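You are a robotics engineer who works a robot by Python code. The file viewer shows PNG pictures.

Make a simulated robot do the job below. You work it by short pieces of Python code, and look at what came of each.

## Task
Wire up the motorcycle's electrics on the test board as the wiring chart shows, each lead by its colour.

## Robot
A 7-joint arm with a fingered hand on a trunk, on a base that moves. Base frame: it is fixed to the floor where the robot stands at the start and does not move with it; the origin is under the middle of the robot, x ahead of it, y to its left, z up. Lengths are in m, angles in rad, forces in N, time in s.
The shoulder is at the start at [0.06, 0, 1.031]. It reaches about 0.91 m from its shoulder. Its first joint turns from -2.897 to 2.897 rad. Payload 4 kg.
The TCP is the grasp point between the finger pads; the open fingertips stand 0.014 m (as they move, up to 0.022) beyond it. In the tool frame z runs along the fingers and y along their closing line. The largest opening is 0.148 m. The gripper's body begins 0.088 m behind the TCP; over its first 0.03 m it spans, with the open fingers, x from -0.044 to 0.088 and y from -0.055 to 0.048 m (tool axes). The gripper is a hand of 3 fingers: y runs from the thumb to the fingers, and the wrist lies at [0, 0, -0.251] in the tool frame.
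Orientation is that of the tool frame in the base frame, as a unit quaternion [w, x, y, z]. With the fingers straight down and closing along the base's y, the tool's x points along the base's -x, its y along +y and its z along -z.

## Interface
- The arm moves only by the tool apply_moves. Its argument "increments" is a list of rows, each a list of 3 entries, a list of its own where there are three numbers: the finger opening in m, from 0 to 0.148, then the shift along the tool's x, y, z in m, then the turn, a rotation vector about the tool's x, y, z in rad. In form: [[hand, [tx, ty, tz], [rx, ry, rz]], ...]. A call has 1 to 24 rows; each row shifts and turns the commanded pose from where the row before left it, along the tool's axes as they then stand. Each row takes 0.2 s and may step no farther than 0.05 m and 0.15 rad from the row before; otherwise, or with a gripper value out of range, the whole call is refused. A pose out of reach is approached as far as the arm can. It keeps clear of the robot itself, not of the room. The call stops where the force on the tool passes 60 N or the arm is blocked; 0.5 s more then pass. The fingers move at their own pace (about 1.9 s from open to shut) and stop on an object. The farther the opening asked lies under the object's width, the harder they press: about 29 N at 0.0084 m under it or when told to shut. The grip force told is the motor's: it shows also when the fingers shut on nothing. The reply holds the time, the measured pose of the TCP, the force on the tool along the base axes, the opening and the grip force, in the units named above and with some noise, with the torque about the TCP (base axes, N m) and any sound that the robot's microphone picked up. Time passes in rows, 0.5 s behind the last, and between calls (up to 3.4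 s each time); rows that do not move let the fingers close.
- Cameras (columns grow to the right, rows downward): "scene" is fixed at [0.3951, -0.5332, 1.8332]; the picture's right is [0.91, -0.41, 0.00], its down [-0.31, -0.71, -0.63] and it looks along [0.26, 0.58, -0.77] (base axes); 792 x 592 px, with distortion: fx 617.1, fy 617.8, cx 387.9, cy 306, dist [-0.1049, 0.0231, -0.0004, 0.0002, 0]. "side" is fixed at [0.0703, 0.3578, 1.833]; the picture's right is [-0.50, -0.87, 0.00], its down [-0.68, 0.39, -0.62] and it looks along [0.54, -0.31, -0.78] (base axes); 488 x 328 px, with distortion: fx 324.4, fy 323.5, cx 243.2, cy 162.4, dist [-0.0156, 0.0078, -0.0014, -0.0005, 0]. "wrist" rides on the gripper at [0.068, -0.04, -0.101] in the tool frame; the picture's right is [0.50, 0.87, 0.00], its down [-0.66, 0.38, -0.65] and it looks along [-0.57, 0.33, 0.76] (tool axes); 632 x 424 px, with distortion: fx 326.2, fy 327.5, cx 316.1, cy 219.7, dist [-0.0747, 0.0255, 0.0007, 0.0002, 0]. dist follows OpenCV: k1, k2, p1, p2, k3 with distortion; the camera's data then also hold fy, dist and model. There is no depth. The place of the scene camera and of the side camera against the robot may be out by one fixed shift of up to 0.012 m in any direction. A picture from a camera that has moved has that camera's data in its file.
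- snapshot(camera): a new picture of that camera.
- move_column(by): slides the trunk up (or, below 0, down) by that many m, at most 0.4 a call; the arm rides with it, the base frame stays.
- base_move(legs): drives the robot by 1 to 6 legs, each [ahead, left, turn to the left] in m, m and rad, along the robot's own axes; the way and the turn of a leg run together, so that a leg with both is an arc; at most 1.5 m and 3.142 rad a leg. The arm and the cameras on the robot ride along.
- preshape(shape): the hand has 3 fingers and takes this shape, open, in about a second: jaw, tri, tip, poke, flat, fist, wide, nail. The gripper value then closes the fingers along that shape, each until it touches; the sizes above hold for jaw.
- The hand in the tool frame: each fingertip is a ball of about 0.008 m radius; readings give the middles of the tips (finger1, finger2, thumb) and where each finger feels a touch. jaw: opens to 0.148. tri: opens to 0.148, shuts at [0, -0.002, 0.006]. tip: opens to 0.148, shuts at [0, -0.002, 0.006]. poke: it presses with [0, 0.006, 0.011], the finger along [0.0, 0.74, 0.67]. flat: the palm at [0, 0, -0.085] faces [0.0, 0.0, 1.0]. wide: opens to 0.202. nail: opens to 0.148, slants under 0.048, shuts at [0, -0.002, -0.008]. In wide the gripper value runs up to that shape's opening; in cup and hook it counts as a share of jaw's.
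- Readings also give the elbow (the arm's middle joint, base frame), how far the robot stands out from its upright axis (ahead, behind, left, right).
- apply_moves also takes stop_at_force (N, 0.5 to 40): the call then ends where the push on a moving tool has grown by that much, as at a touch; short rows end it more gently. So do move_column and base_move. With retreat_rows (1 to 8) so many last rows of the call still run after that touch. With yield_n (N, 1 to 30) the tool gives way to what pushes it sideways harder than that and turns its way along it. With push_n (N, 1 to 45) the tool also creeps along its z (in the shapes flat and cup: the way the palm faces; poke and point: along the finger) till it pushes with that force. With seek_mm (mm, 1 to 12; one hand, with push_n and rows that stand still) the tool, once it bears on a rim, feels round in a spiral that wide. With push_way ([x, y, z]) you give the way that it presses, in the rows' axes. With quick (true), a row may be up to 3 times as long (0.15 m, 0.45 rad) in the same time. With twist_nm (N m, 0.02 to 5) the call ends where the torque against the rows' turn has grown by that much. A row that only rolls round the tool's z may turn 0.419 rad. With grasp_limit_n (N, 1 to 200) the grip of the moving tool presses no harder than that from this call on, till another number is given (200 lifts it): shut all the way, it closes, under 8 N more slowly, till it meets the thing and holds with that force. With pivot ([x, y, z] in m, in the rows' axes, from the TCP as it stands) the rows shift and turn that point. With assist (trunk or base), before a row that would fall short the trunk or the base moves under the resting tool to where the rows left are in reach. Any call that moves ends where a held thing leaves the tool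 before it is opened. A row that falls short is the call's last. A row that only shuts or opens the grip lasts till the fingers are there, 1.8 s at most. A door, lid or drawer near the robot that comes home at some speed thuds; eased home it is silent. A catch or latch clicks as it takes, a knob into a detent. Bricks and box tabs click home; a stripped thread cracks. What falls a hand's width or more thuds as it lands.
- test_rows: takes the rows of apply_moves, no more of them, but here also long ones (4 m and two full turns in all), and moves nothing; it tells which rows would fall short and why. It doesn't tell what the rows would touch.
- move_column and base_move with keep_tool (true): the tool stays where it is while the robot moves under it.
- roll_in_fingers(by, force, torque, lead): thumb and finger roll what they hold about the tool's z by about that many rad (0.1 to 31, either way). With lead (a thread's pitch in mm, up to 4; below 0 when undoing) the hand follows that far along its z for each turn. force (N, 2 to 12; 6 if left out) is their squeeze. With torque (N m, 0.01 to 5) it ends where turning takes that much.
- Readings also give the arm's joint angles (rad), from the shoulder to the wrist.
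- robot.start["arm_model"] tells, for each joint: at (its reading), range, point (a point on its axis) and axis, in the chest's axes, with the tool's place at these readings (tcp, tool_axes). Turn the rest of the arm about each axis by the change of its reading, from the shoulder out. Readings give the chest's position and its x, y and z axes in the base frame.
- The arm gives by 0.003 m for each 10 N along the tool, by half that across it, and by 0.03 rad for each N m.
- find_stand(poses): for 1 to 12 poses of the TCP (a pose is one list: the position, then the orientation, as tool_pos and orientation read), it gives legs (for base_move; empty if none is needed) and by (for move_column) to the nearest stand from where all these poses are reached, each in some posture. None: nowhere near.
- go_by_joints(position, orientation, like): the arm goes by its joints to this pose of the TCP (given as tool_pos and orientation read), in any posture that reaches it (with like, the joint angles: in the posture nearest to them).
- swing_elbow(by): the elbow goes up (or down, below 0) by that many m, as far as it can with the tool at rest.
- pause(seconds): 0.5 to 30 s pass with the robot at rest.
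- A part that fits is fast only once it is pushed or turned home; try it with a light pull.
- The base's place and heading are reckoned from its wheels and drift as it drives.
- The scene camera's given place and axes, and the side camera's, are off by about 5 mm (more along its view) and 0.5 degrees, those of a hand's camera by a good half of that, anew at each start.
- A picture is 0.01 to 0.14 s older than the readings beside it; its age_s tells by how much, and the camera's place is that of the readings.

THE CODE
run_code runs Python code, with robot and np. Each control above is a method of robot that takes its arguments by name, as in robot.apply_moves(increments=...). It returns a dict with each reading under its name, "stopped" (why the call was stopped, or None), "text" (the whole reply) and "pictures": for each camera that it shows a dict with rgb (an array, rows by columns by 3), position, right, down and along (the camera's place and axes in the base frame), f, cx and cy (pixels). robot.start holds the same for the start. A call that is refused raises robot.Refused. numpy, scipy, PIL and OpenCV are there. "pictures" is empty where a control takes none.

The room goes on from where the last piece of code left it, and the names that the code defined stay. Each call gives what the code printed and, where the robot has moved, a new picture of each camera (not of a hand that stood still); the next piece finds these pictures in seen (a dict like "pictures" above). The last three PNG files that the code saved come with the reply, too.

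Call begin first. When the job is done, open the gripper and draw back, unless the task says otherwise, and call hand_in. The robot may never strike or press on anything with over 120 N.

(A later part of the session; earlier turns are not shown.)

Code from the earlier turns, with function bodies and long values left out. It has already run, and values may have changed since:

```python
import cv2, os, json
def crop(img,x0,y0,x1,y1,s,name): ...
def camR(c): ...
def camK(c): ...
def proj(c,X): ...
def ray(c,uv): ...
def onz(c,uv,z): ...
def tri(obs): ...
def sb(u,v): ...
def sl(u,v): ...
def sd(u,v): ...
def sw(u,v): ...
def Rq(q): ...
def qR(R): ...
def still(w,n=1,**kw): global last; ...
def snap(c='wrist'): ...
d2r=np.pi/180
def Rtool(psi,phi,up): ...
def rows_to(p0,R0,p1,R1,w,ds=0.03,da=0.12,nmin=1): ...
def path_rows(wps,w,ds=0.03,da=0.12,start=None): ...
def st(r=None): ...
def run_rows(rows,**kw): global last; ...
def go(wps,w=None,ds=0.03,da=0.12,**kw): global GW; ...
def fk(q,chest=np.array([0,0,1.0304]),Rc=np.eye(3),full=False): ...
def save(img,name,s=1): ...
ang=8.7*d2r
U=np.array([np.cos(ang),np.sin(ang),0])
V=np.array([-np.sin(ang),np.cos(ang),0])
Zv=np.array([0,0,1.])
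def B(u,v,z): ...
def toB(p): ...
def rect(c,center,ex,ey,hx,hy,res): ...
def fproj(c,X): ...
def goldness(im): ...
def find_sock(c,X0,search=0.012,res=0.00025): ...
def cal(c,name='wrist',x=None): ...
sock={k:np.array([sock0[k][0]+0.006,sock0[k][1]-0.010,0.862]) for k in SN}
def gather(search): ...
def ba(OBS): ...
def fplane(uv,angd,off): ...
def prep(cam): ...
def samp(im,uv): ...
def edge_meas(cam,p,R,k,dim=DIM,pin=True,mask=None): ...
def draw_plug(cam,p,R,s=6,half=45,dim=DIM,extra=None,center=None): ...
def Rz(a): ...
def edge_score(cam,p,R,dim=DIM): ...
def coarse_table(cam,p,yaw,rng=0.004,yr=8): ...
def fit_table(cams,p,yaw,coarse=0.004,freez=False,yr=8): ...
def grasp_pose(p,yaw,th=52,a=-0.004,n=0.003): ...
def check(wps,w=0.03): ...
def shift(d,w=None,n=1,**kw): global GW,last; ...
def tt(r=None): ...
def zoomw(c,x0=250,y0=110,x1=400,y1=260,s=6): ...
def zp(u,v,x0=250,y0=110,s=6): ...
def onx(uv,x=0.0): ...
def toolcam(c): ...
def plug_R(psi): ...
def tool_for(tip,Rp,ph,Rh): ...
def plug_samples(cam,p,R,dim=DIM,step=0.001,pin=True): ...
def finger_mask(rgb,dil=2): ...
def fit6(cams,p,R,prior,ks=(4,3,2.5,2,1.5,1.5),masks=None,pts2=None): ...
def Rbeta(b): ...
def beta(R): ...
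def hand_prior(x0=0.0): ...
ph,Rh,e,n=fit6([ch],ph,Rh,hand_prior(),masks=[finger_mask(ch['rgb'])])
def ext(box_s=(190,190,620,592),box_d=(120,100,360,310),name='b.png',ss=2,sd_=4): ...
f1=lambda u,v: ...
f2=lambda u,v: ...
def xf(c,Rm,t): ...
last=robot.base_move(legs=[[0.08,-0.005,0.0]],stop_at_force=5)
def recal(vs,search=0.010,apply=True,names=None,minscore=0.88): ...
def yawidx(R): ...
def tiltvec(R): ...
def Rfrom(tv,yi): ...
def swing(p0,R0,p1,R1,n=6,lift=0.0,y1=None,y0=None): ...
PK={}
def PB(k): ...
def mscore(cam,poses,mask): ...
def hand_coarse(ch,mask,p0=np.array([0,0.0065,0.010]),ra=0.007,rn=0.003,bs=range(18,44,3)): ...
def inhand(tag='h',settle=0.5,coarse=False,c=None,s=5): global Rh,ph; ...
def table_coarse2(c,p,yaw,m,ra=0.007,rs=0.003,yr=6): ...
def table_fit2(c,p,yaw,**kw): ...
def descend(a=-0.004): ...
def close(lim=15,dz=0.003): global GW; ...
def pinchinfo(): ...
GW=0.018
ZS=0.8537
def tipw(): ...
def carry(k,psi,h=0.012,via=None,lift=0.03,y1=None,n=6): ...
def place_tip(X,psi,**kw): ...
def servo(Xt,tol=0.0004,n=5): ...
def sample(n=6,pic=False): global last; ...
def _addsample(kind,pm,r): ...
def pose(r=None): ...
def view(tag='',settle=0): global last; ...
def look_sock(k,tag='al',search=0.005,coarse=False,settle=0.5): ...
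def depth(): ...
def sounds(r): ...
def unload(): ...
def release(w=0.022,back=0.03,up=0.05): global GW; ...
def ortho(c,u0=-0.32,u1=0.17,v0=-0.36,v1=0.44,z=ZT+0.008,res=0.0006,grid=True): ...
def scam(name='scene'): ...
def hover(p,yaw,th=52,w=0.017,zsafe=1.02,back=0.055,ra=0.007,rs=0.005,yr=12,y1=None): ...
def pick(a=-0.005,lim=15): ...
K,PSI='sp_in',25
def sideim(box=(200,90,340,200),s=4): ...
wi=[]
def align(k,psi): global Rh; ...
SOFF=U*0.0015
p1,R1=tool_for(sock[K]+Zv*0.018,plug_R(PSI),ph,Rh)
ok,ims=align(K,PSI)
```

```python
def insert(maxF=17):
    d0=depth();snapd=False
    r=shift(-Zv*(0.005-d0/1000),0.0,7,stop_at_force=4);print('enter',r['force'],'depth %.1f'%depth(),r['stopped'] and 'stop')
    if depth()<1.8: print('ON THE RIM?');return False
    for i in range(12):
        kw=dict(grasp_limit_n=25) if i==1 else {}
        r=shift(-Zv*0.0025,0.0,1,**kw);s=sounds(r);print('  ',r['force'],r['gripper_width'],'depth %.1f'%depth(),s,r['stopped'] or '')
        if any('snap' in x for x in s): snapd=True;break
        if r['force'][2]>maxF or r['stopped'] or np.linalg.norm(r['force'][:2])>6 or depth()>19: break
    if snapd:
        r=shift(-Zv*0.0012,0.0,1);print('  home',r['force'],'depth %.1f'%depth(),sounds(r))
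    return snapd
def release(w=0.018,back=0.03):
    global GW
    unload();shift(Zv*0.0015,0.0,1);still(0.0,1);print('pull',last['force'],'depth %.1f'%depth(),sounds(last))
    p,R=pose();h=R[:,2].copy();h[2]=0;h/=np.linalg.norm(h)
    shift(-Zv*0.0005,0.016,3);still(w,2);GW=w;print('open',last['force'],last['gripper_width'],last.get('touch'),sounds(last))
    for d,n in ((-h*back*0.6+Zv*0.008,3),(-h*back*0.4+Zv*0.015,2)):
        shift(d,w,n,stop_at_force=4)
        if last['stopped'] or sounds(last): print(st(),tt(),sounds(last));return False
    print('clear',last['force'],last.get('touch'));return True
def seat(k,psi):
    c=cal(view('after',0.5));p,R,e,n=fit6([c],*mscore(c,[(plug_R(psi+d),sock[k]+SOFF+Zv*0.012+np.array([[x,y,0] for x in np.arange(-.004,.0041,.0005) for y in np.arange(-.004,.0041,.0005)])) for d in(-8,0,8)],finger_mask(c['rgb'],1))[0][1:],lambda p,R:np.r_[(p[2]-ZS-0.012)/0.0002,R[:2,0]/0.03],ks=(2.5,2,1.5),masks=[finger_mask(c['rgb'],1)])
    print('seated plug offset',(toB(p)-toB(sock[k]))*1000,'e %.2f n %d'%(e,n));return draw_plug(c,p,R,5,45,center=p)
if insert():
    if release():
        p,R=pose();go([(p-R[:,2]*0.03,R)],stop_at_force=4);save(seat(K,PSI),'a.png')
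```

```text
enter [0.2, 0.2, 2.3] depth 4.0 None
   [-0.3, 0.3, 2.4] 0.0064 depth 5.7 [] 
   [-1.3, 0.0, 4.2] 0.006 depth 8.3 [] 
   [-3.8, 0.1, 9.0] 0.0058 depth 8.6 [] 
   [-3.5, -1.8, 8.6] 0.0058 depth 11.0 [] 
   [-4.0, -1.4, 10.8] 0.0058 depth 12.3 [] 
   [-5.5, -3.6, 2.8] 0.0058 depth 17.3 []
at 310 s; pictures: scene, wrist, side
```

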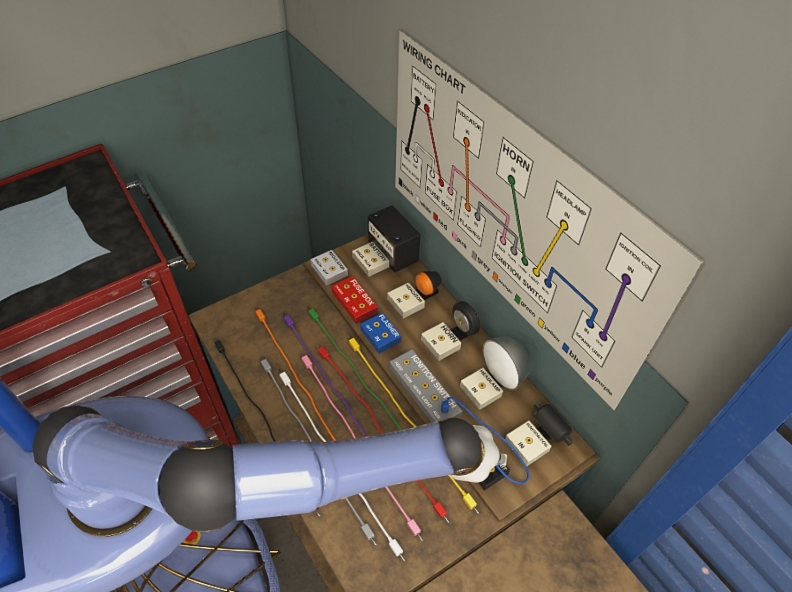

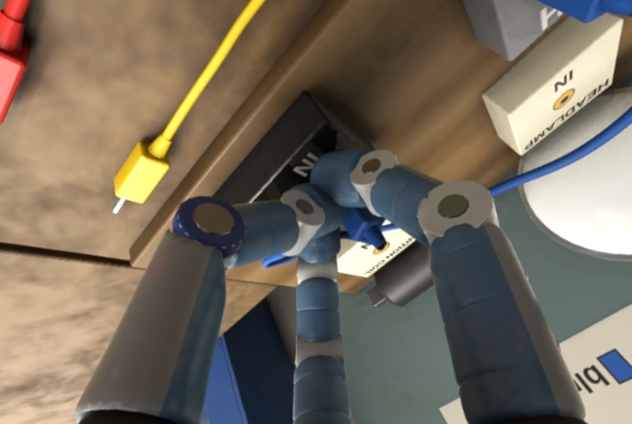

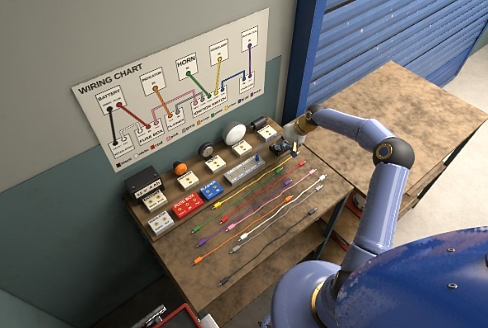

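```python
p,R=pose();h=R[:,2].copy();h[2]=0;h/=np.linalg.norm(h)
shift(Zv*0.004-h*0.002,0.02,4);still(0.02,2);GW=0.02;print(st(),tt())
shift(Zv*0.008-h*0.012,0.02,3,stop_at_force=4);print(st(),tt())
c=cal(view('part',0.5))
def fit_standing(c,k,psi,zs=(0,0.002,0.004,0.006,0.008,0.010),X0=None):
    m=finger_mask(c['rgb'],1);X0=sock[k]+SOFF if X0 is None else X0
    g=np.array([[x,y,z] for x in np.arange(-.002,.0021,.0005) for y in np.arange(-.002,.0021,.0005) for z in zs])
    sc,p,R=mscore(c,[(plug_R(psi+d),X0+Zv*0.012+g) for d in(-12,-6,0,6,12)],m)[0]
    p,R,e,n=fit6([c],p,R,lambda p,R:np.r_[((p+R[:,0]*(p[2]-ZS)/-R[2,0])-X0)[:2]/0.0007,R[:2,0]/0.08],ks=(2.5,2,1.5),masks=[m])
    print('standing plug: offset',(toB(p)-toB(X0))[:2]*1000,'gap %.1f'%((p[2]-ZS-0.012)*1000),'psi %.1f'%np.degrees(np.arctan2(-R[1,2],-R[0,2])),'axis',R[:2,0],'e %.2f n %d'%(e,n))
    return p,R,draw_plug(c,p,R,6,50,center=p)
Xs=sock[K]+U*0.0022-V*0.0005
ps,Rs,im=fit_standing(c,K,PSI,X0=Xs);save(im,'a.png')
```

```text
pos [0.7264, -0.1957, 0.8751] F [2.87, 0.94, 7.92] w 0.0193 ff 0.0 q [ 0.98  0.94  0.88  1.42 -0.45  0.73 -0.61] col 1.0327 stop None tips [[0.0148, 0.0088, 0.0058], [-0.0159, 0.0093, 0.0067], [0.0, -0.0169, 0.0044]] touch [None, None, [-0.0036, -0.0188, 0.0141]]
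pos [0.7145, -0.2018, 0.8788] F [0.4, -0.7, 0.2] w 0.0186 ff 0.0 q [ 1.02  0.92  0.89  1.45 -0.44  0.74 -0.62] col 1.0327 stop None tips [[0.0148, 0.0088, 0.0058], [-0.0159, 0.0093, 0.0067], [0.0002, -0.0198, 0.006]] touch None
standing plug: offset [1.4044 0.6365] gap 4.9 psi 36.6 axis [-0.073  -0.0166] e 0.27 n 78
at 314 s; pictures: scene, wrist, side, a.png
```

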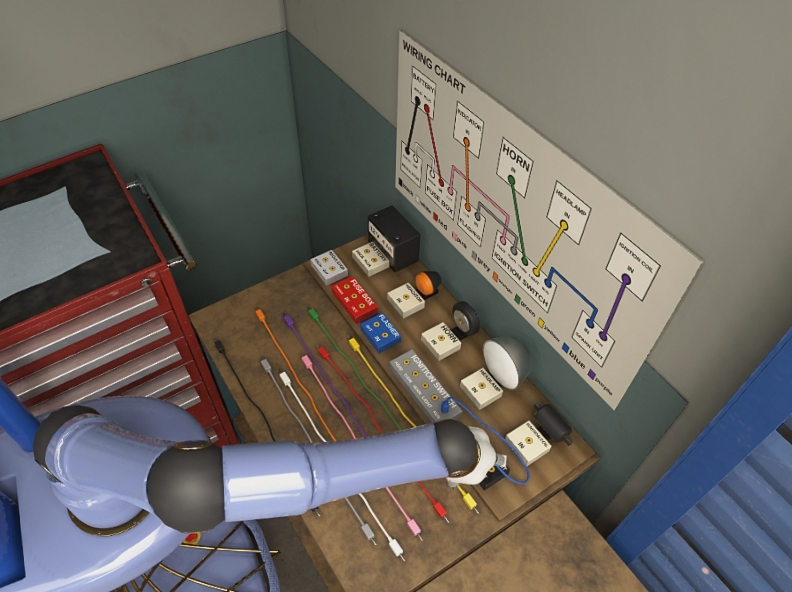

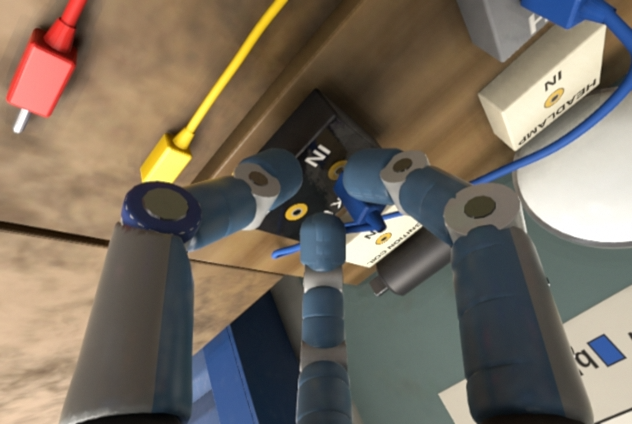

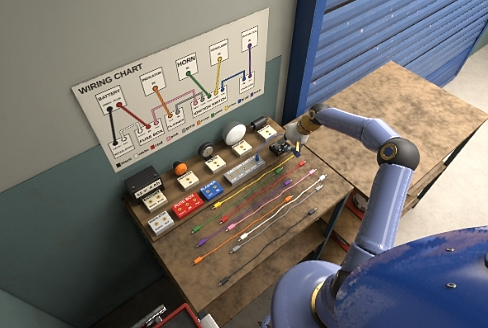

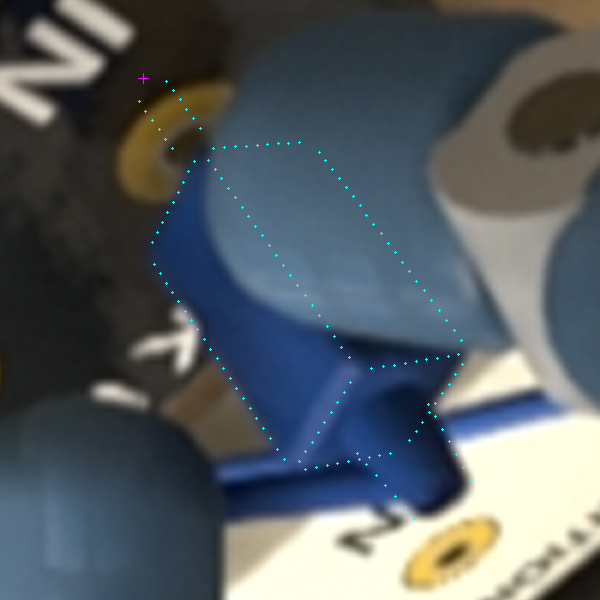

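```python
def regrip(ps,Rs,b=27,lim=25):
    global ph,Rh,GW
    Rh=Rbeta(b);ph=np.array([0,0.006,0.0055])-0.001*Rh[:,2]+0.0055*Rh[:,0]
    psi=np.degrees(np.arctan2(-Rs[1,2],-Rs[0,2]));Rp=plug_R(psi)
    R=Rp@Rh.T;p=ps-R@ph;h=-Rp[:,2]
    go([(p-h*0.012+Zv*0.003,R)],0.018,ds=0.006,da=0.06,stop_at_force=4)
    go([(p,R)],0.018,ds=0.004,stop_at_force=4);print(st(),tt())
    GW=0.0;still(0.0,4,grasp_limit_n=lim);print(st(),tt())
    c,im=inhand(settle=0);pinchinfo();return psi,im
def push_home(maxF=18):
    snapd=False
    for i in range(12):
        F=np.array(last['force']);lat=np.r_[F[:2],0]
        corr=lat*0.00012 if np.linalg.norm(lat)>2.0 else 0
        r=shift(-Zv*0.0025+corr,0.0,1);s=sounds(r);print('  ',r['force'],r['gripper_width'],'depth %.1f'%depth(),s,r['stopped'] or '')
        if any('snap' in x for x in s): snapd=True;break
        if r['force'][2]>maxF or r['stopped'] or np.linalg.norm(r['force'][:2])>7 or depth()>19: break
    if snapd:
        r=shift(-Zv*0.0012,0.0,1);print('  home',r['force'],'depth %.1f'%depth(),sounds(r))
    return snapd
psi,im=regrip(ps-(ps-Xs)*np.array([.5,.5,0]),Rs);ims=[im]
if push_home():
    if release():
        p,R=pose();go([(p-R[:,2]*0.03,R)],stop_at_force=4);ims.append(seat(K,psi))
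save(np.hstack(ims),'a.png')
```

```text
pos [0.7315, -0.1969, 0.8793] F [-0.1, 0.5, 0.4] w 0.0174 ff 0.0 q [ 0.99  1.02  0.94  1.31 -0.46  0.86 -0.83] col 1.0327 stop None tips [[0.0148, 0.0088, 0.0058], [-0.0141, 0.0079, 0.0056], [0.0006, -0.0178, 0.0058]] touch [[0.0073, 0.0087, 0.0066], None, None]
pos [0.731, -0.1979, 0.8779] F [-0.88, -0.33, 0.26] w 0.0058 ff 25.1 q [ 0.98  1.02  0.94  1.31 -0.46  0.86 -0.83] col 1.0327 stop None tips [[0.0125, 0.0057, 0.0049], [-0.0081, 0.0035, 0.005], [-0.0002, -0.0054, 0.0049]] touch [[0.009, 0.0054, 0.0053], [-0.0045, 0.003, 0.0048], [-0.0004, -0.0026, 0.0073]]
inhand [0.0012 0.0027 0.0078] beta 28.8 [0.0077 0.1619] e 0.42 n 46 tipT [ 0.0014 -0.0098  0.0306] tipB [ 0.0058 -0.1839  0.846 ] axis [-0.03   -0.0122]
pinch a,s,n [-3.4264 -1.0637 -0.0725] thumb [1.3244 2.7642 8.2064]
   [-0.5, -1.5, 1.3] 0.0057 depth 8.2 [] 
   [-2.1, -1.3, 4.9] 0.006 depth 10.0 [] 
   [-2.7, -1.4, 6.7] 0.006 depth 10.4 [] 
   [-4.2, -3.0, 9.4] 0.006 depth 12.5 [] 
   [-4.7, -3.1, 12.2] 0.0057 depth 14.8 [] 
   [-2.6, -2.3, 9.0] 0.0057 depth 18.2 ['heard: snap'] 
  home [-2.8, -1.7, 12.1] depth 18.3 []
pull [-5.4, -3.2, -1.1] depth 16.3 []
open [2.2, 3.9, 11.0] 0.0186 [[0.0078, 0.0087, 0.0061], None, [0.0008, -0.0165, 0.0142]] []
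clear [-0.2, 0.0, 0.4] None
seated plug offset [ 0.3086 -0.2547 12.0312] e 0.26 n 85
at 332 s; pictures: scene, wrist, side, a.png
```

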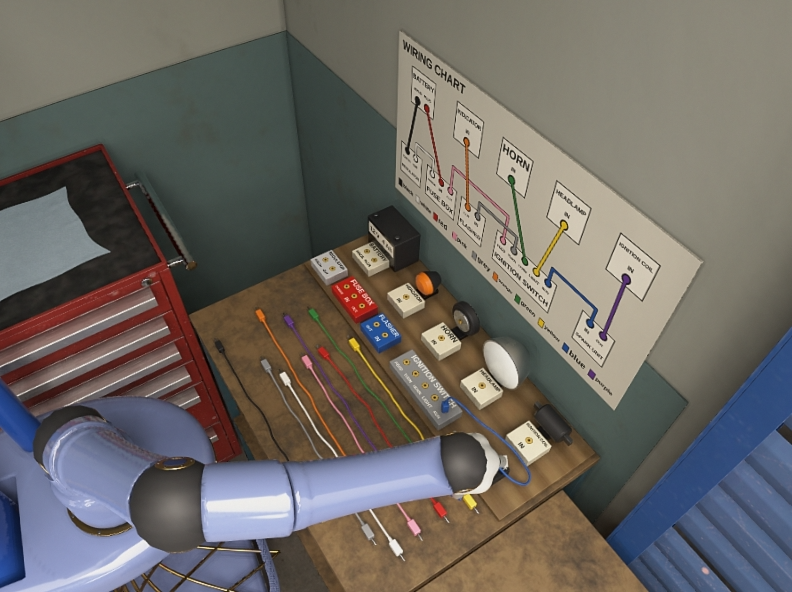

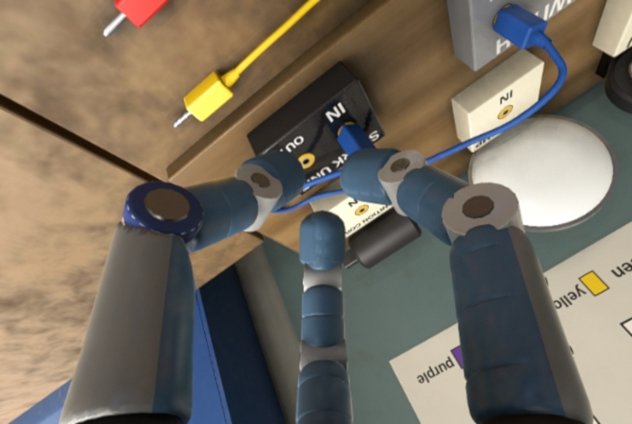

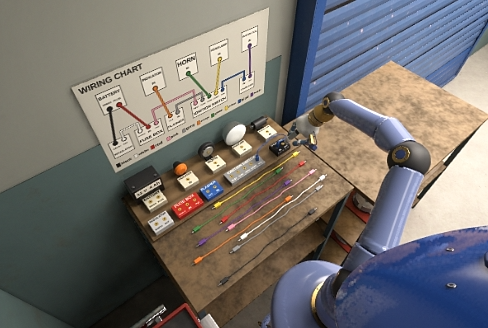

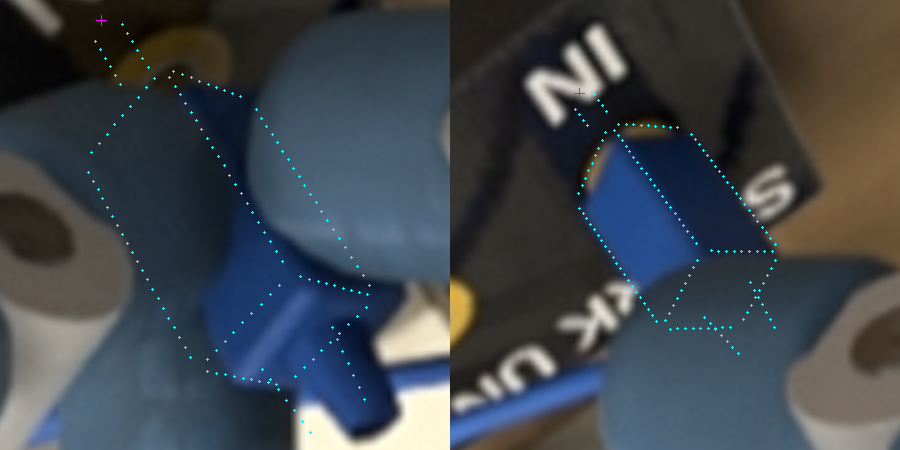

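```python
DONE={'sw_run':'blue','sp_in':'blue'}
im=hover(PB('purpleR'),ang-np.pi/2,zsafe=1.0)
if im is not None: save(im,'a.png')
```

```text
pos [0.579, -0.0937, 0.8731] F [-0.06, -0.12, 0.1] w 0.0167 ff 0.0 q [ 0.3   0.75  0.69  1.98 -1.4   1.42 -0.5 ] col 1.0313 stop None
fit [-0.1325 -0.1085  0.8265] yaw -81.0 e 0.23 n 133 shift [ 0.1647  0.8523 -0.0046]
at 338 s; pictures: scene, wrist, side, a.png
```

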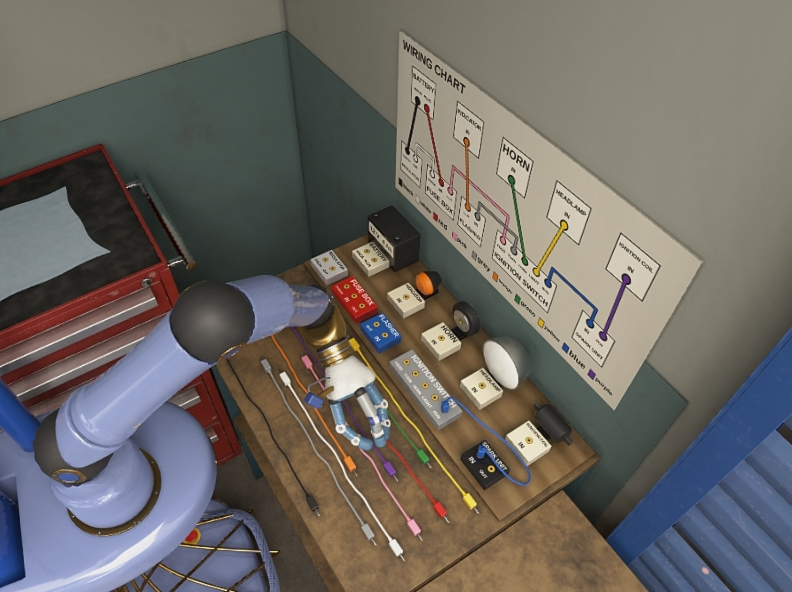

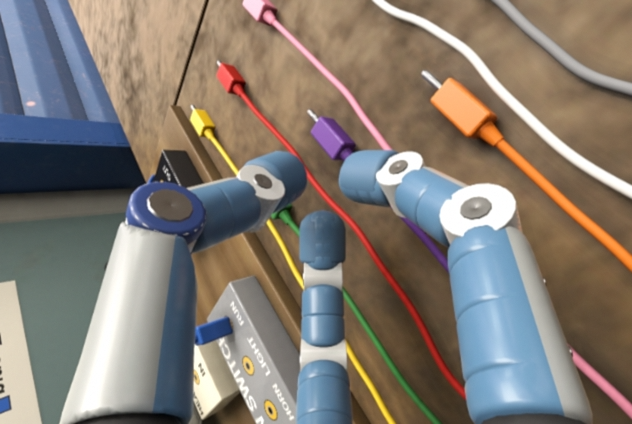

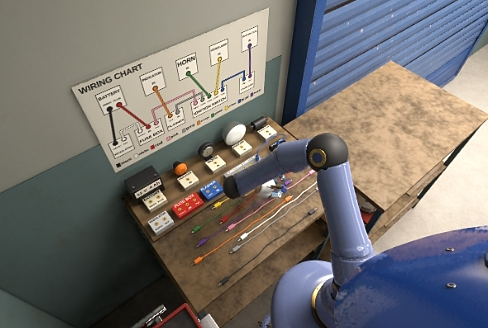

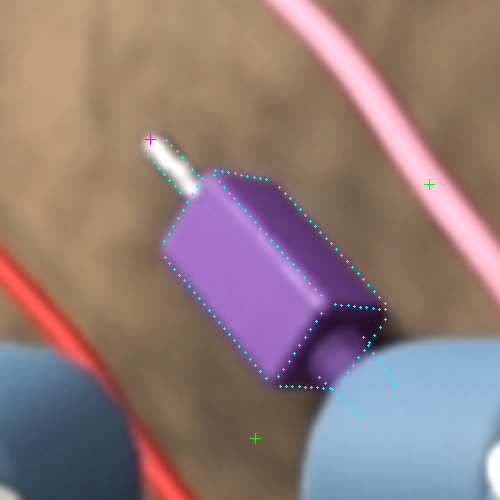

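```python
def spread(w1=0.036):
    w=PK['w'];p,R=pose();dz=(w1-w)/4*np.sin(PK['th']*d2r)
    rows=[]
    for i in range(1,7): rows.append([w+(w1-w)*i/6,[float(x) for x in R.T@(Zv*(dz-0.0008)/6)],[0,0,0]])
    rows+=[[w1,[0,0,0],[0,0,0]]]*1
    run_rows(rows);print('spread',last['force'],tt())
    shift(Zv*0.012,w1,2);still(w,4)
im,e=descend(a=-0.005);ims=[im]
if e[2]>0.0042:
    spread();im,e=descend(a=-0.005);ims.append(im)
save(np.hstack(ims),'a.png')
```

```text
refit shift(plug frame) [-0.8559 -0.6747  0.0029] yaw -81.5 e 0.19 n 90
pos [0.5867, -0.1336, 0.8389] F [0.3, -0.2, 1.6] w 0.0167 ff 0.1 q [ 0.35  0.81  0.63  1.98 -1.5   1.35 -0.48] col 1.0319 stop stopped in row 8: the force on the tool changed by as much as was asked; the commanded pose now lies on the row's line, as far along as the tool got tips [[0.0148, 0.0067, 0.0049], [-0.0146, 0.0079, 0.0059], [-0.0001, -0.0165, 0.0059]] touch None
pinch in plug frame [-5.5837  1.0791  3.0085]
at 343 s; pictures: scene, wrist, side, a.png
```

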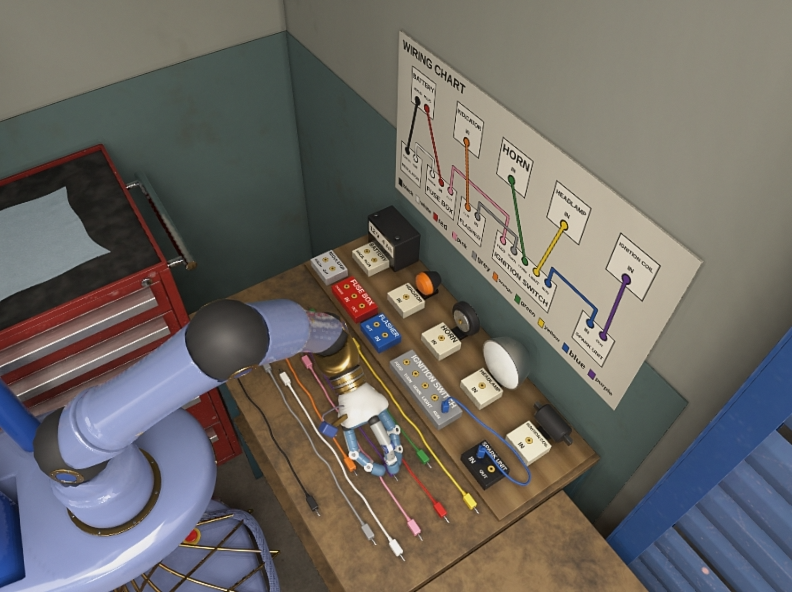

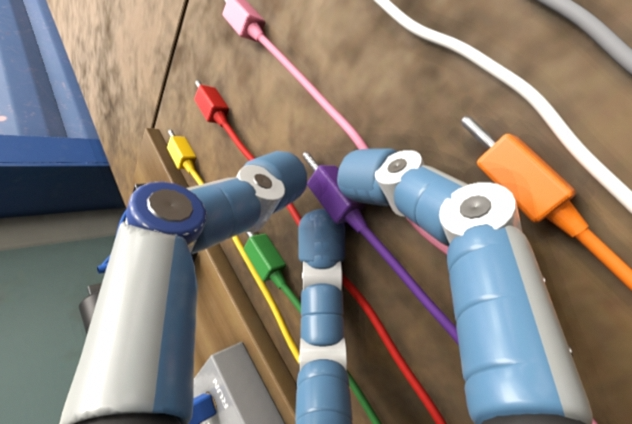

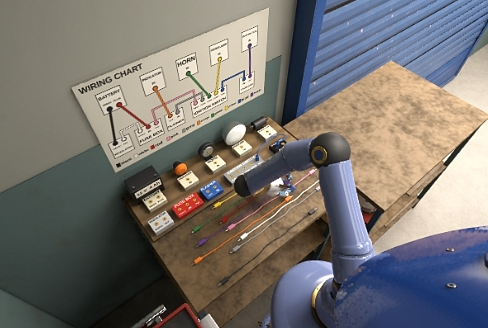

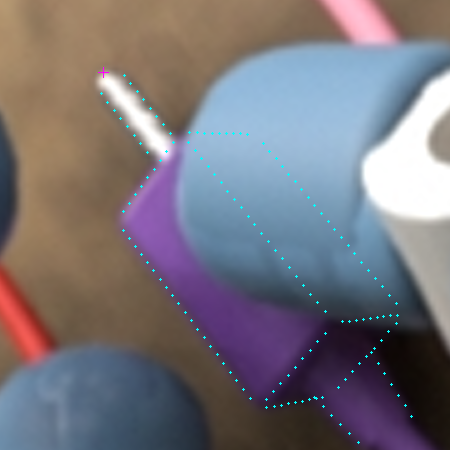

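```python
HW=[0.003]
def W_(w): return float(HW[0] if w==0.0 else w)
def still(w,n=1,**kw):
    global last
    last=robot.apply_moves(increments=[[W_(w),[0,0,0],[0,0,0]]]*n,**kw); return last
def shift(d,w=None,n=1,**kw):
    global last,GW
    if w is not None: GW=w
    p,R=pose(); last=robot.apply_moves(increments=[[W_(GW),[float(x) for x in R.T@np.array(d)/n],[0,0,0]]]*n,**kw); return last
def run_rows(rows,**kw):
    global last
    rows=[[W_(r[0])]+r[1:] for r in rows]
    n=int(np.ceil(len(rows)/24)); m=int(np.ceil(len(rows)/n))
    for i in range(0,len(rows),m):
        last=robot.apply_moves(increments=rows[i:i+m],**kw)
        if sounds(last): print(sounds(last))
        if last['stopped']: print('STOPPED',last['stopped']); break
    return last
close(15);still(0.0,3);print(st(),tt())
shift(Zv*0.025,0.0,4);print(st(),tt())
c,im=inhand(coarse=True,settle=0);pinchinfo();save(im,'a.png')
```

```text
pos [0.5854, -0.1329, 0.8359] F [-0.53, 0.09, 0.22] w 0.0102 ff 15.3 q [ 0.35  0.82  0.63  1.98 -1.5   1.35 -0.47] col 1.0319 stop None tips [[0.0107, 0.0012, 0.0037], [-0.0111, 0.002, 0.0053], [-0.0001, -0.0043, 0.0016]] touch [[0.0052, 0.0014, 0.005], [-0.0064, 0.0017, 0.0051], [-0.0005, -0.0009, 0.0057]]
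pos [0.5854, -0.133, 0.8359] F [0.35, 0.02, 0.11] w 0.0102 ff 15.7 q [ 0.35  0.82  0.63  1.98 -1.5   1.35 -0.47] col 1.0319 stop None tips [[0.0107, 0.0012, 0.0037], [-0.0111, 0.002, 0.0053], [-0.0001, -0.0043, 0.0016]] touch [[0.0062, 0.0021, 0.0047], [-0.0061, 0.003, 0.0052], [0.0001, -0.0016, 0.0058]]
pos [0.5853, -0.1339, 0.8615] F [-0.3, 0.4, -1.0] w 0.0102 ff 15.4 q [ 0.36  0.76  0.65  1.99 -1.46  1.35 -0.52] col 1.0319 stop None tips [[0.0107, 0.0012, 0.0037], [-0.0111, 0.002, 0.0053], [-0.0001, -0.0043, 0.0016]] touch [[0.0066, 0.0018, 0.0049], [-0.0067, 0.002, 0.0051], [0.0003, -0.001, 0.0051]]
inhand [-0.0002  0.0032  0.0116] beta 37.2 [0.0023 0.0012] e 0.21 n 60 tipT [-0.0001 -0.0125  0.0323] tipB [-0.1321 -0.1348  0.851 ] axis [-0.0045 -0.9997]
pinch a,s,n [-4.6857  0.0443  5.5099] thumb [-3.4315 -0.0449 11.9636]
at 348 s; pictures: scene, wrist, side, a.png
```

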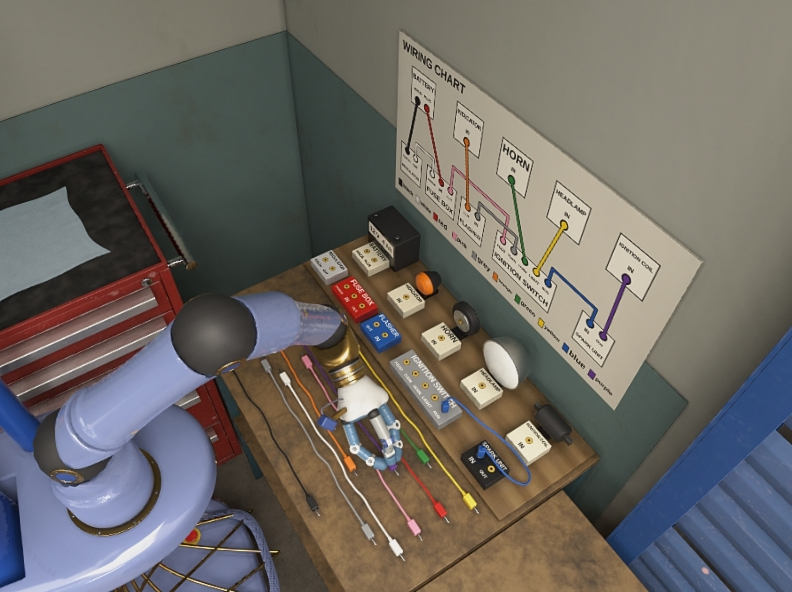

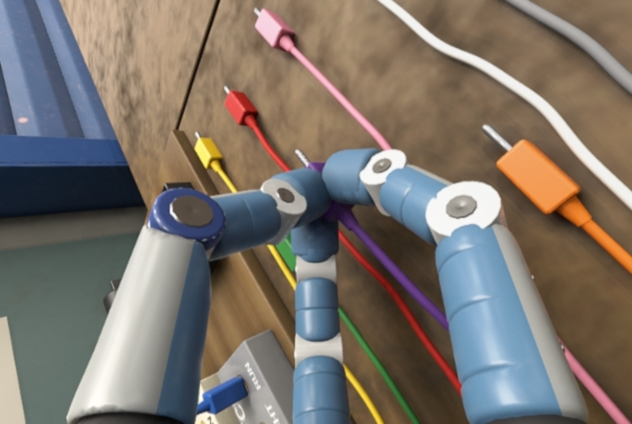

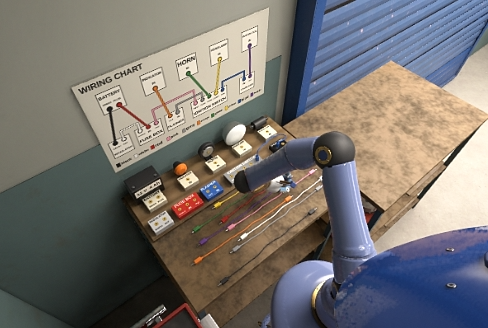

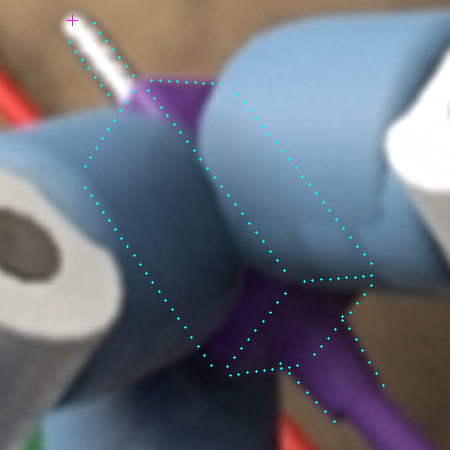

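```python
HW[0]=0.0
p,R=pose()
wps=[(p+Zv*0.01-V*0.33,R)]
print(check(wps,0.0))
go(wps,0.0,ds=0.025,grasp_limit_n=9);print(st(),tt())
c,im=inhand(coarse=True,settle=0);pinchinfo()
save(ortho(scam(),res=0.0008,v0=-0.5),'a.png')
```

```text
every row is in reach
fingertips at the last pose, as now bent (base frame): [[0.625, -0.463, 0.868], [0.647, -0.46, 0.868], [0.636, -0.464, 0.875]]
pos [0.6357, -0.4581, 0.8717] F [0.0, 0.7, -1.1] w 0.0084 ff 8.7 q [ 0.81  0.9   0.46  1.49 -1.66  0.92 -1.11] col 1.0319 stop None tips [[0.0125, 0.0022, 0.0049], [-0.0107, 0.0024, 0.0048], [0.0004, -0.0053, 0.0022]] touch [[0.0061, 0.0024, 0.0055], [-0.0058, 0.0033, 0.0042], [0.0003, -0.0012, 0.0058]]
inhand [0.0004 0.0032 0.0111] beta 35.7 [-0.0087  0.0108] e 0.15 n 61 tipT [ 0.0002 -0.012   0.0322] tipB [-0.1325 -0.4639  0.861 ] axis [ 0.0063 -0.9988]
pinch a,s,n [-4.5562 -0.4308  4.3328] thumb [-2.2685  0.1326 12.0453]
at 351 s; pictures: scene, wrist, side, a.png
```

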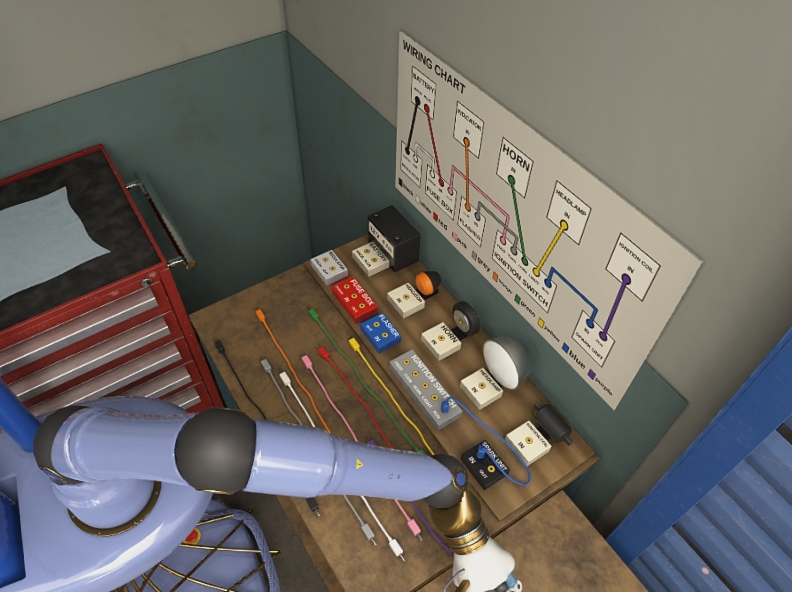

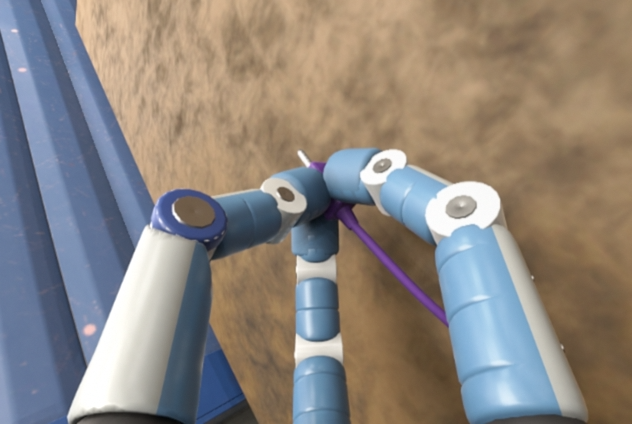

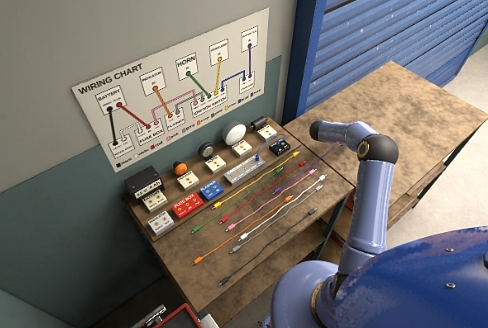

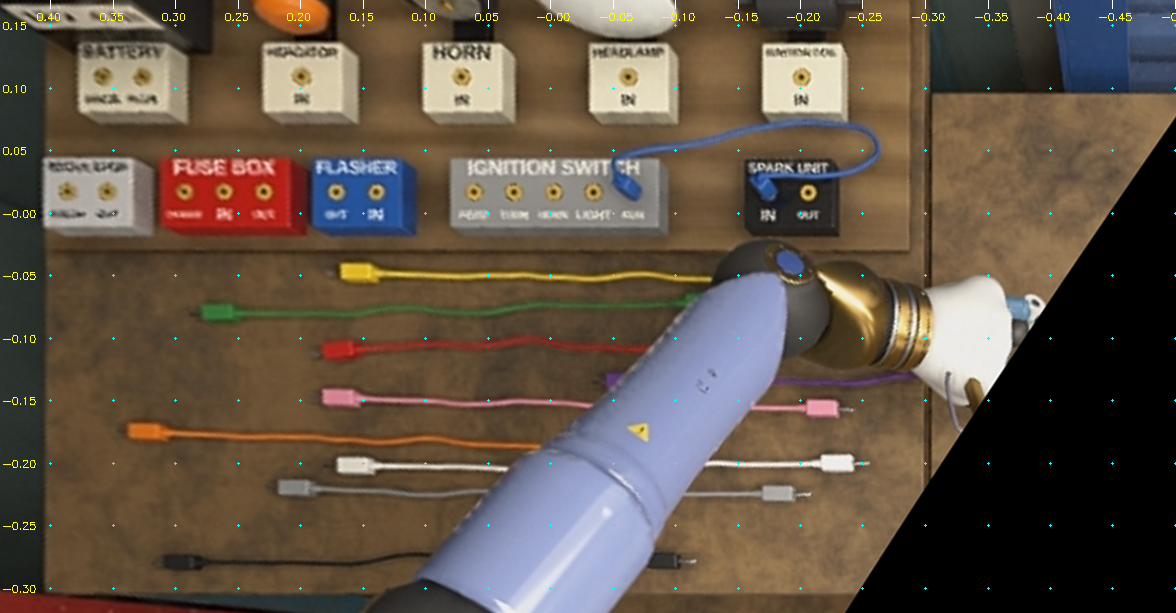

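```python
K,PSI='coil',22
SOFF=U*0.001
if carry(K,PSI,lift=0.07):
    ok,ims=align(K,PSI);print(ok);pinchinfo()
    if ims: save(np.hstack(ims[-4:]),'a.png')
```

```text
pos [0.8193, -0.2074, 0.9366] F [-0.2, -0.3, -1.0] w 0.0085 ff 8.7 q [ 0.86  1.1   1.02  1.   -0.54  0.87 -0.59] col 1.033 stop None
inhand [0.0001 0.0038 0.012 ] beta 36.0 [0.0075 0.0025] e 0.25 n 68 tipT [ 0.0003 -0.0115  0.033 ] tipB [ 0.0966 -0.2082  0.9036] axis [-0.0096  0.0082]
inhand [0.0011 0.0032 0.0106] beta 31.6 [-0.0223  0.0205] e 0.33 n 63 tipT [ 0.0006 -0.0105  0.0328] tipB [ 0.0975 -0.2076  0.8656] axis [ 0.0861 -0.0116]
   socket seen at offset [ 1.4 -0. ] score 0.93 tip-socket (u,v,z) mm [-0.1355  0.6643 11.9712] 5
inhand [0.0004 0.0035 0.0117] beta 30.8 [-0.0379 -0.0021] e 0.25 n 67 tipT [-0.0006 -0.0098  0.034 ] tipB [ 0.0994 -0.21    0.8609] axis [ 0.0161 -0.0167]
   socket seen at offset [ 2.8 -0.8] score 0.92 tip-socket (u,v,z) mm [ 0.4155 -0.9819  7.2118] 7
inhand [0.0005 0.0034 0.0116] beta 31.2 [-0.0337  0.0089] e 0.24 n 64 tipT [-0.0004 -0.01    0.0338] tipB [ 0.0989 -0.2084  0.8574] axis [ 0.0086 -0.0133]
   socket seen at offset [ 2.2 -0.4] score 0.85 tip-socket (u,v,z) mm [0.4913 0.2496 3.7627] 9
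True
pinch a,s,n [-5.3841 -0.1091  4.0108] thumb [-3.5299  0.5022 12.2472]
at 361 s; pictures: scene, wrist, side, a.png
```

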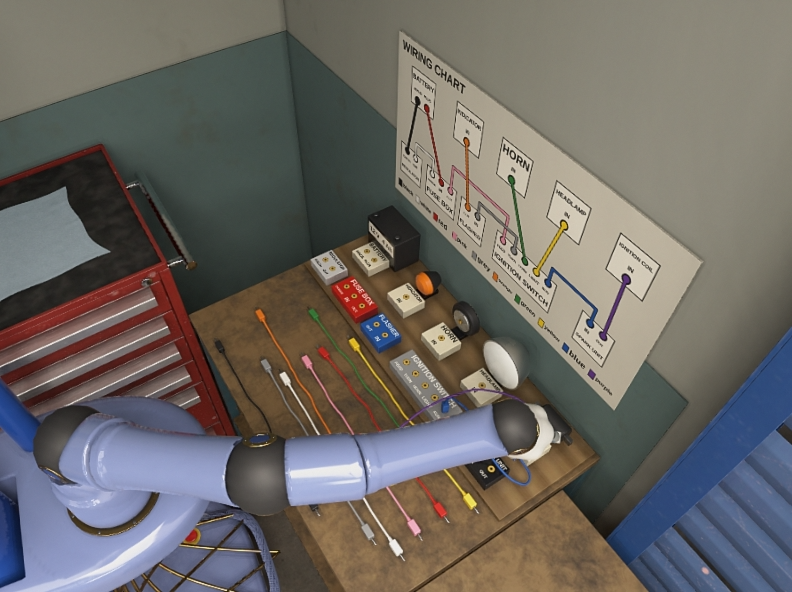

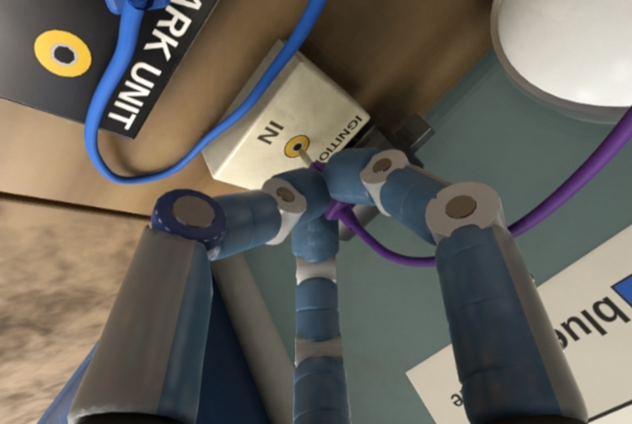

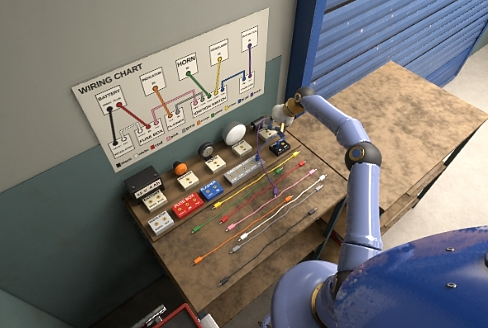

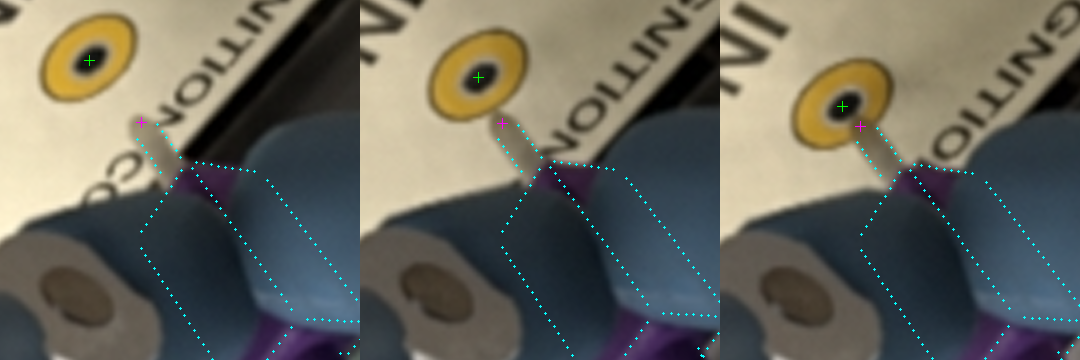

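```python
def push_home(maxF=18):
    snapd=False
    for i in range(12):
        F=np.array(last['force']);lat=np.r_[F[:2],0]
        corr=lat*0.00018 if np.linalg.norm(lat)>1.8 else 0
        r=shift(-Zv*0.0025+corr,0.0,1);s=sounds(r);print('  ',r['force'],r['gripper_width'],'depth %.1f'%depth(),s,r['stopped'] or '')
        if any('snap' in x for x in s): snapd=True;break
        if r['force'][2]>maxF or r['stopped'] or np.linalg.norm(r['force'][:2])>7 or depth()>19: break
    if snapd:
        r=shift(-Zv*0.0012,0.0,1);print('  home',r['force'],'depth %.1f'%depth(),sounds(r))
    return snapd
def insert(lim=24):
    d0=depth()
    r=shift(-Zv*(0.005-d0/1000),0.0,7,stop_at_force=4);print('enter',r['force'],'depth %.1f'%depth(),r['stopped'] and 'stop')
    if depth()<1.8: print('ON THE RIM?');return False
    r=shift(-Zv*0.002,0.0,2,grasp_limit_n=lim);print('  ',r['force'],r['gripper_width'],'depth %.1f'%depth())
    return push_home()
def release(w=0.017,back=0.03):
    global GW
    for i in range(4):
        F=np.array(last['force'])
        if abs(F[2])<1.5 and np.linalg.norm(F[:2])<2.5: break
        shift(np.r_[F[:2]*0.00018,np.clip(F[2]*0.0004,-0.003,0.005)],0.0,1)
    shift(Zv*0.0015,0.0,1);still(0.0,1);print('pull',last['force'],'depth %.1f'%depth(),sounds(last))
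    p,R=pose();h=R[:,2].copy();h[2]=0;h/=np.linalg.norm(h)
    shift(Zv*0.0005,0.014,2);shift(Zv*0.003,w,2);GW=w;print('open',last['force'],last['gripper_width'],last.get('touch'),sounds(last))
    for d,n in ((-h*back*0.6+Zv*0.008,3),(-h*back*0.4+Zv*0.015,2)):
        shift(d,w,n,stop_at_force=4)
        if last['stopped'] or sounds(last): print(st(),tt(),sounds(last));return False
    print('clear',last['force'],last.get('touch'));return True
def finish(k,psi,name):
    if insert():
        DONE[k]=name
        if release():
            p,R=pose();go([(p-R[:,2]*0.035,R)],stop_at_force=4);return seat(k,psi)
im=finish(K,PSI,'purple')
if im is not None: save(im,'a.png')
```

```text
enter [-0.7, -0.4, 2.1] depth 3.1 stop
   [-1.7, 0.2, 3.1] 0.0086 depth 5.4
   [-0.4, -1.0, 3.0] 0.0086 depth 7.6 [] 
   [-1.6, -1.4, 7.4] 0.0087 depth 7.7 [] 
   [-3.8, -0.9, 9.2] 0.0086 depth 9.7 [] 
   [-1.7, -2.3, 11.0] 0.0086 depth 11.2 [] 
   [-1.4, -0.5, 7.4] 0.0084 depth 14.6 ['heard: snap'] 
  home [-2.1, -1.8, 9.7] depth 14.8 []
pull [-1.9, 1.0, -4.7] depth 12.1 []
open [-0.2, 0.0, 0.2] 0.0162 [[0.0071, 0.005, 0.0051], None, None] []
clear [0.6, 0.2, -1.0] None
seated plug offset [ 3.9671  0.728  12.0655] e 0.41 n 127
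at 379 s; pictures: scene, wrist, side, a.png
```

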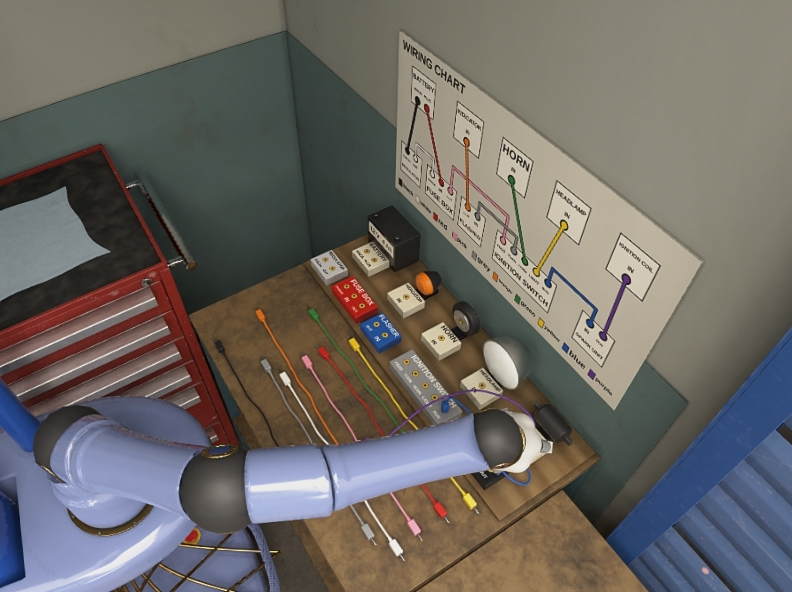

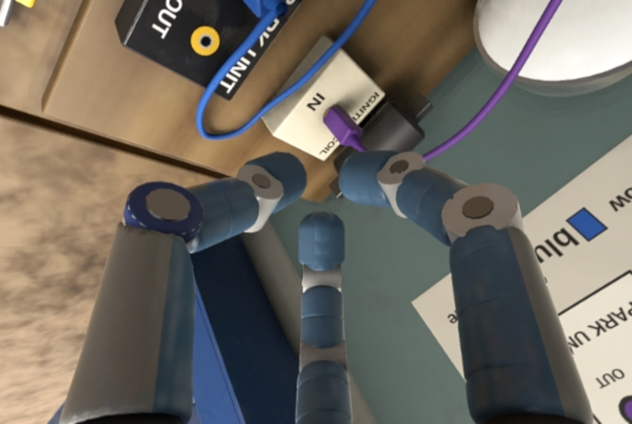

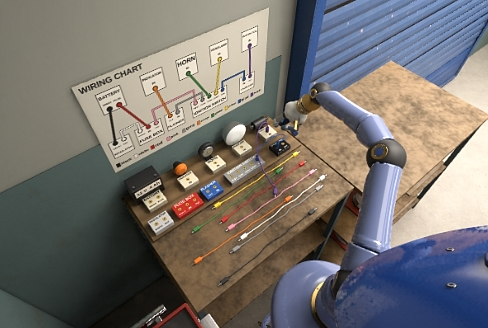

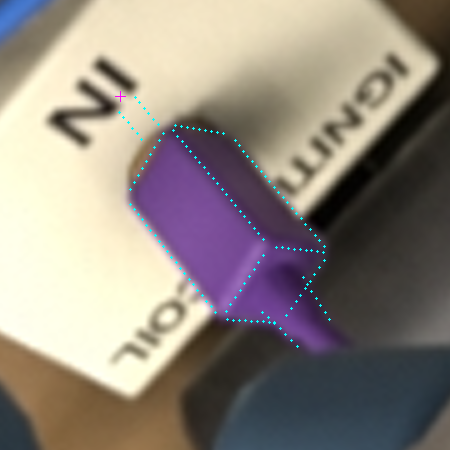

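```python
p,R=pose()
wps=[(p-U*0.04+Zv*0.06,R)]+swing(p-U*0.04+Zv*0.06,R,B(-0.03,-0.20,0.93),Rtool(9,35,150),3)
print(check(wps,0.06));go(wps,0.06,ds=0.03)
c=cal(view('insp',0.8));print(st())
def seats(c,ks,s=8,half=22):
    ims=[]
    for k in ks:
        uv=fproj(c,sock[k]+Zv*0.008)[0];M=np.array([[s,0,-(uv[0]-half)*s],[0,s,-(uv[1]-half)*s]],float)
        im=cv2.warpAffine(np.ascontiguousarray(c['rgb']),M,(2*half*s,2*half*s),flags=cv2.INTER_CUBIC)[::-1,::-1].copy();cv2.putText(im,k,(4,14),0,0.5,(0,255,255),1);ims.append(im)
    return np.hstack(ims)
save(seats(c,['sw_run','sp_in','coil'],7,30),'a.png')
save(ortho(scam(),-0.25,0.15,-0.32,0.1,res=0.0006),'b.png')
```

```text
every row is in reach
fingertips at the last pose, as now bent (base frame): [[0.695, -0.202, 0.92], [0.718, -0.213, 0.934], [0.7, -0.23, 0.92]]
pos [0.7009, -0.2149, 0.9285] F [-0.2, -0.04, -0.05] w 0.0614 ff 0.1 q [ 1.25  0.85  1.12  1.7  -0.77  0.54 -1.14] col 1.0334 stop None
at 382 s; pictures: scene, wrist, side, a.png, b.png
```

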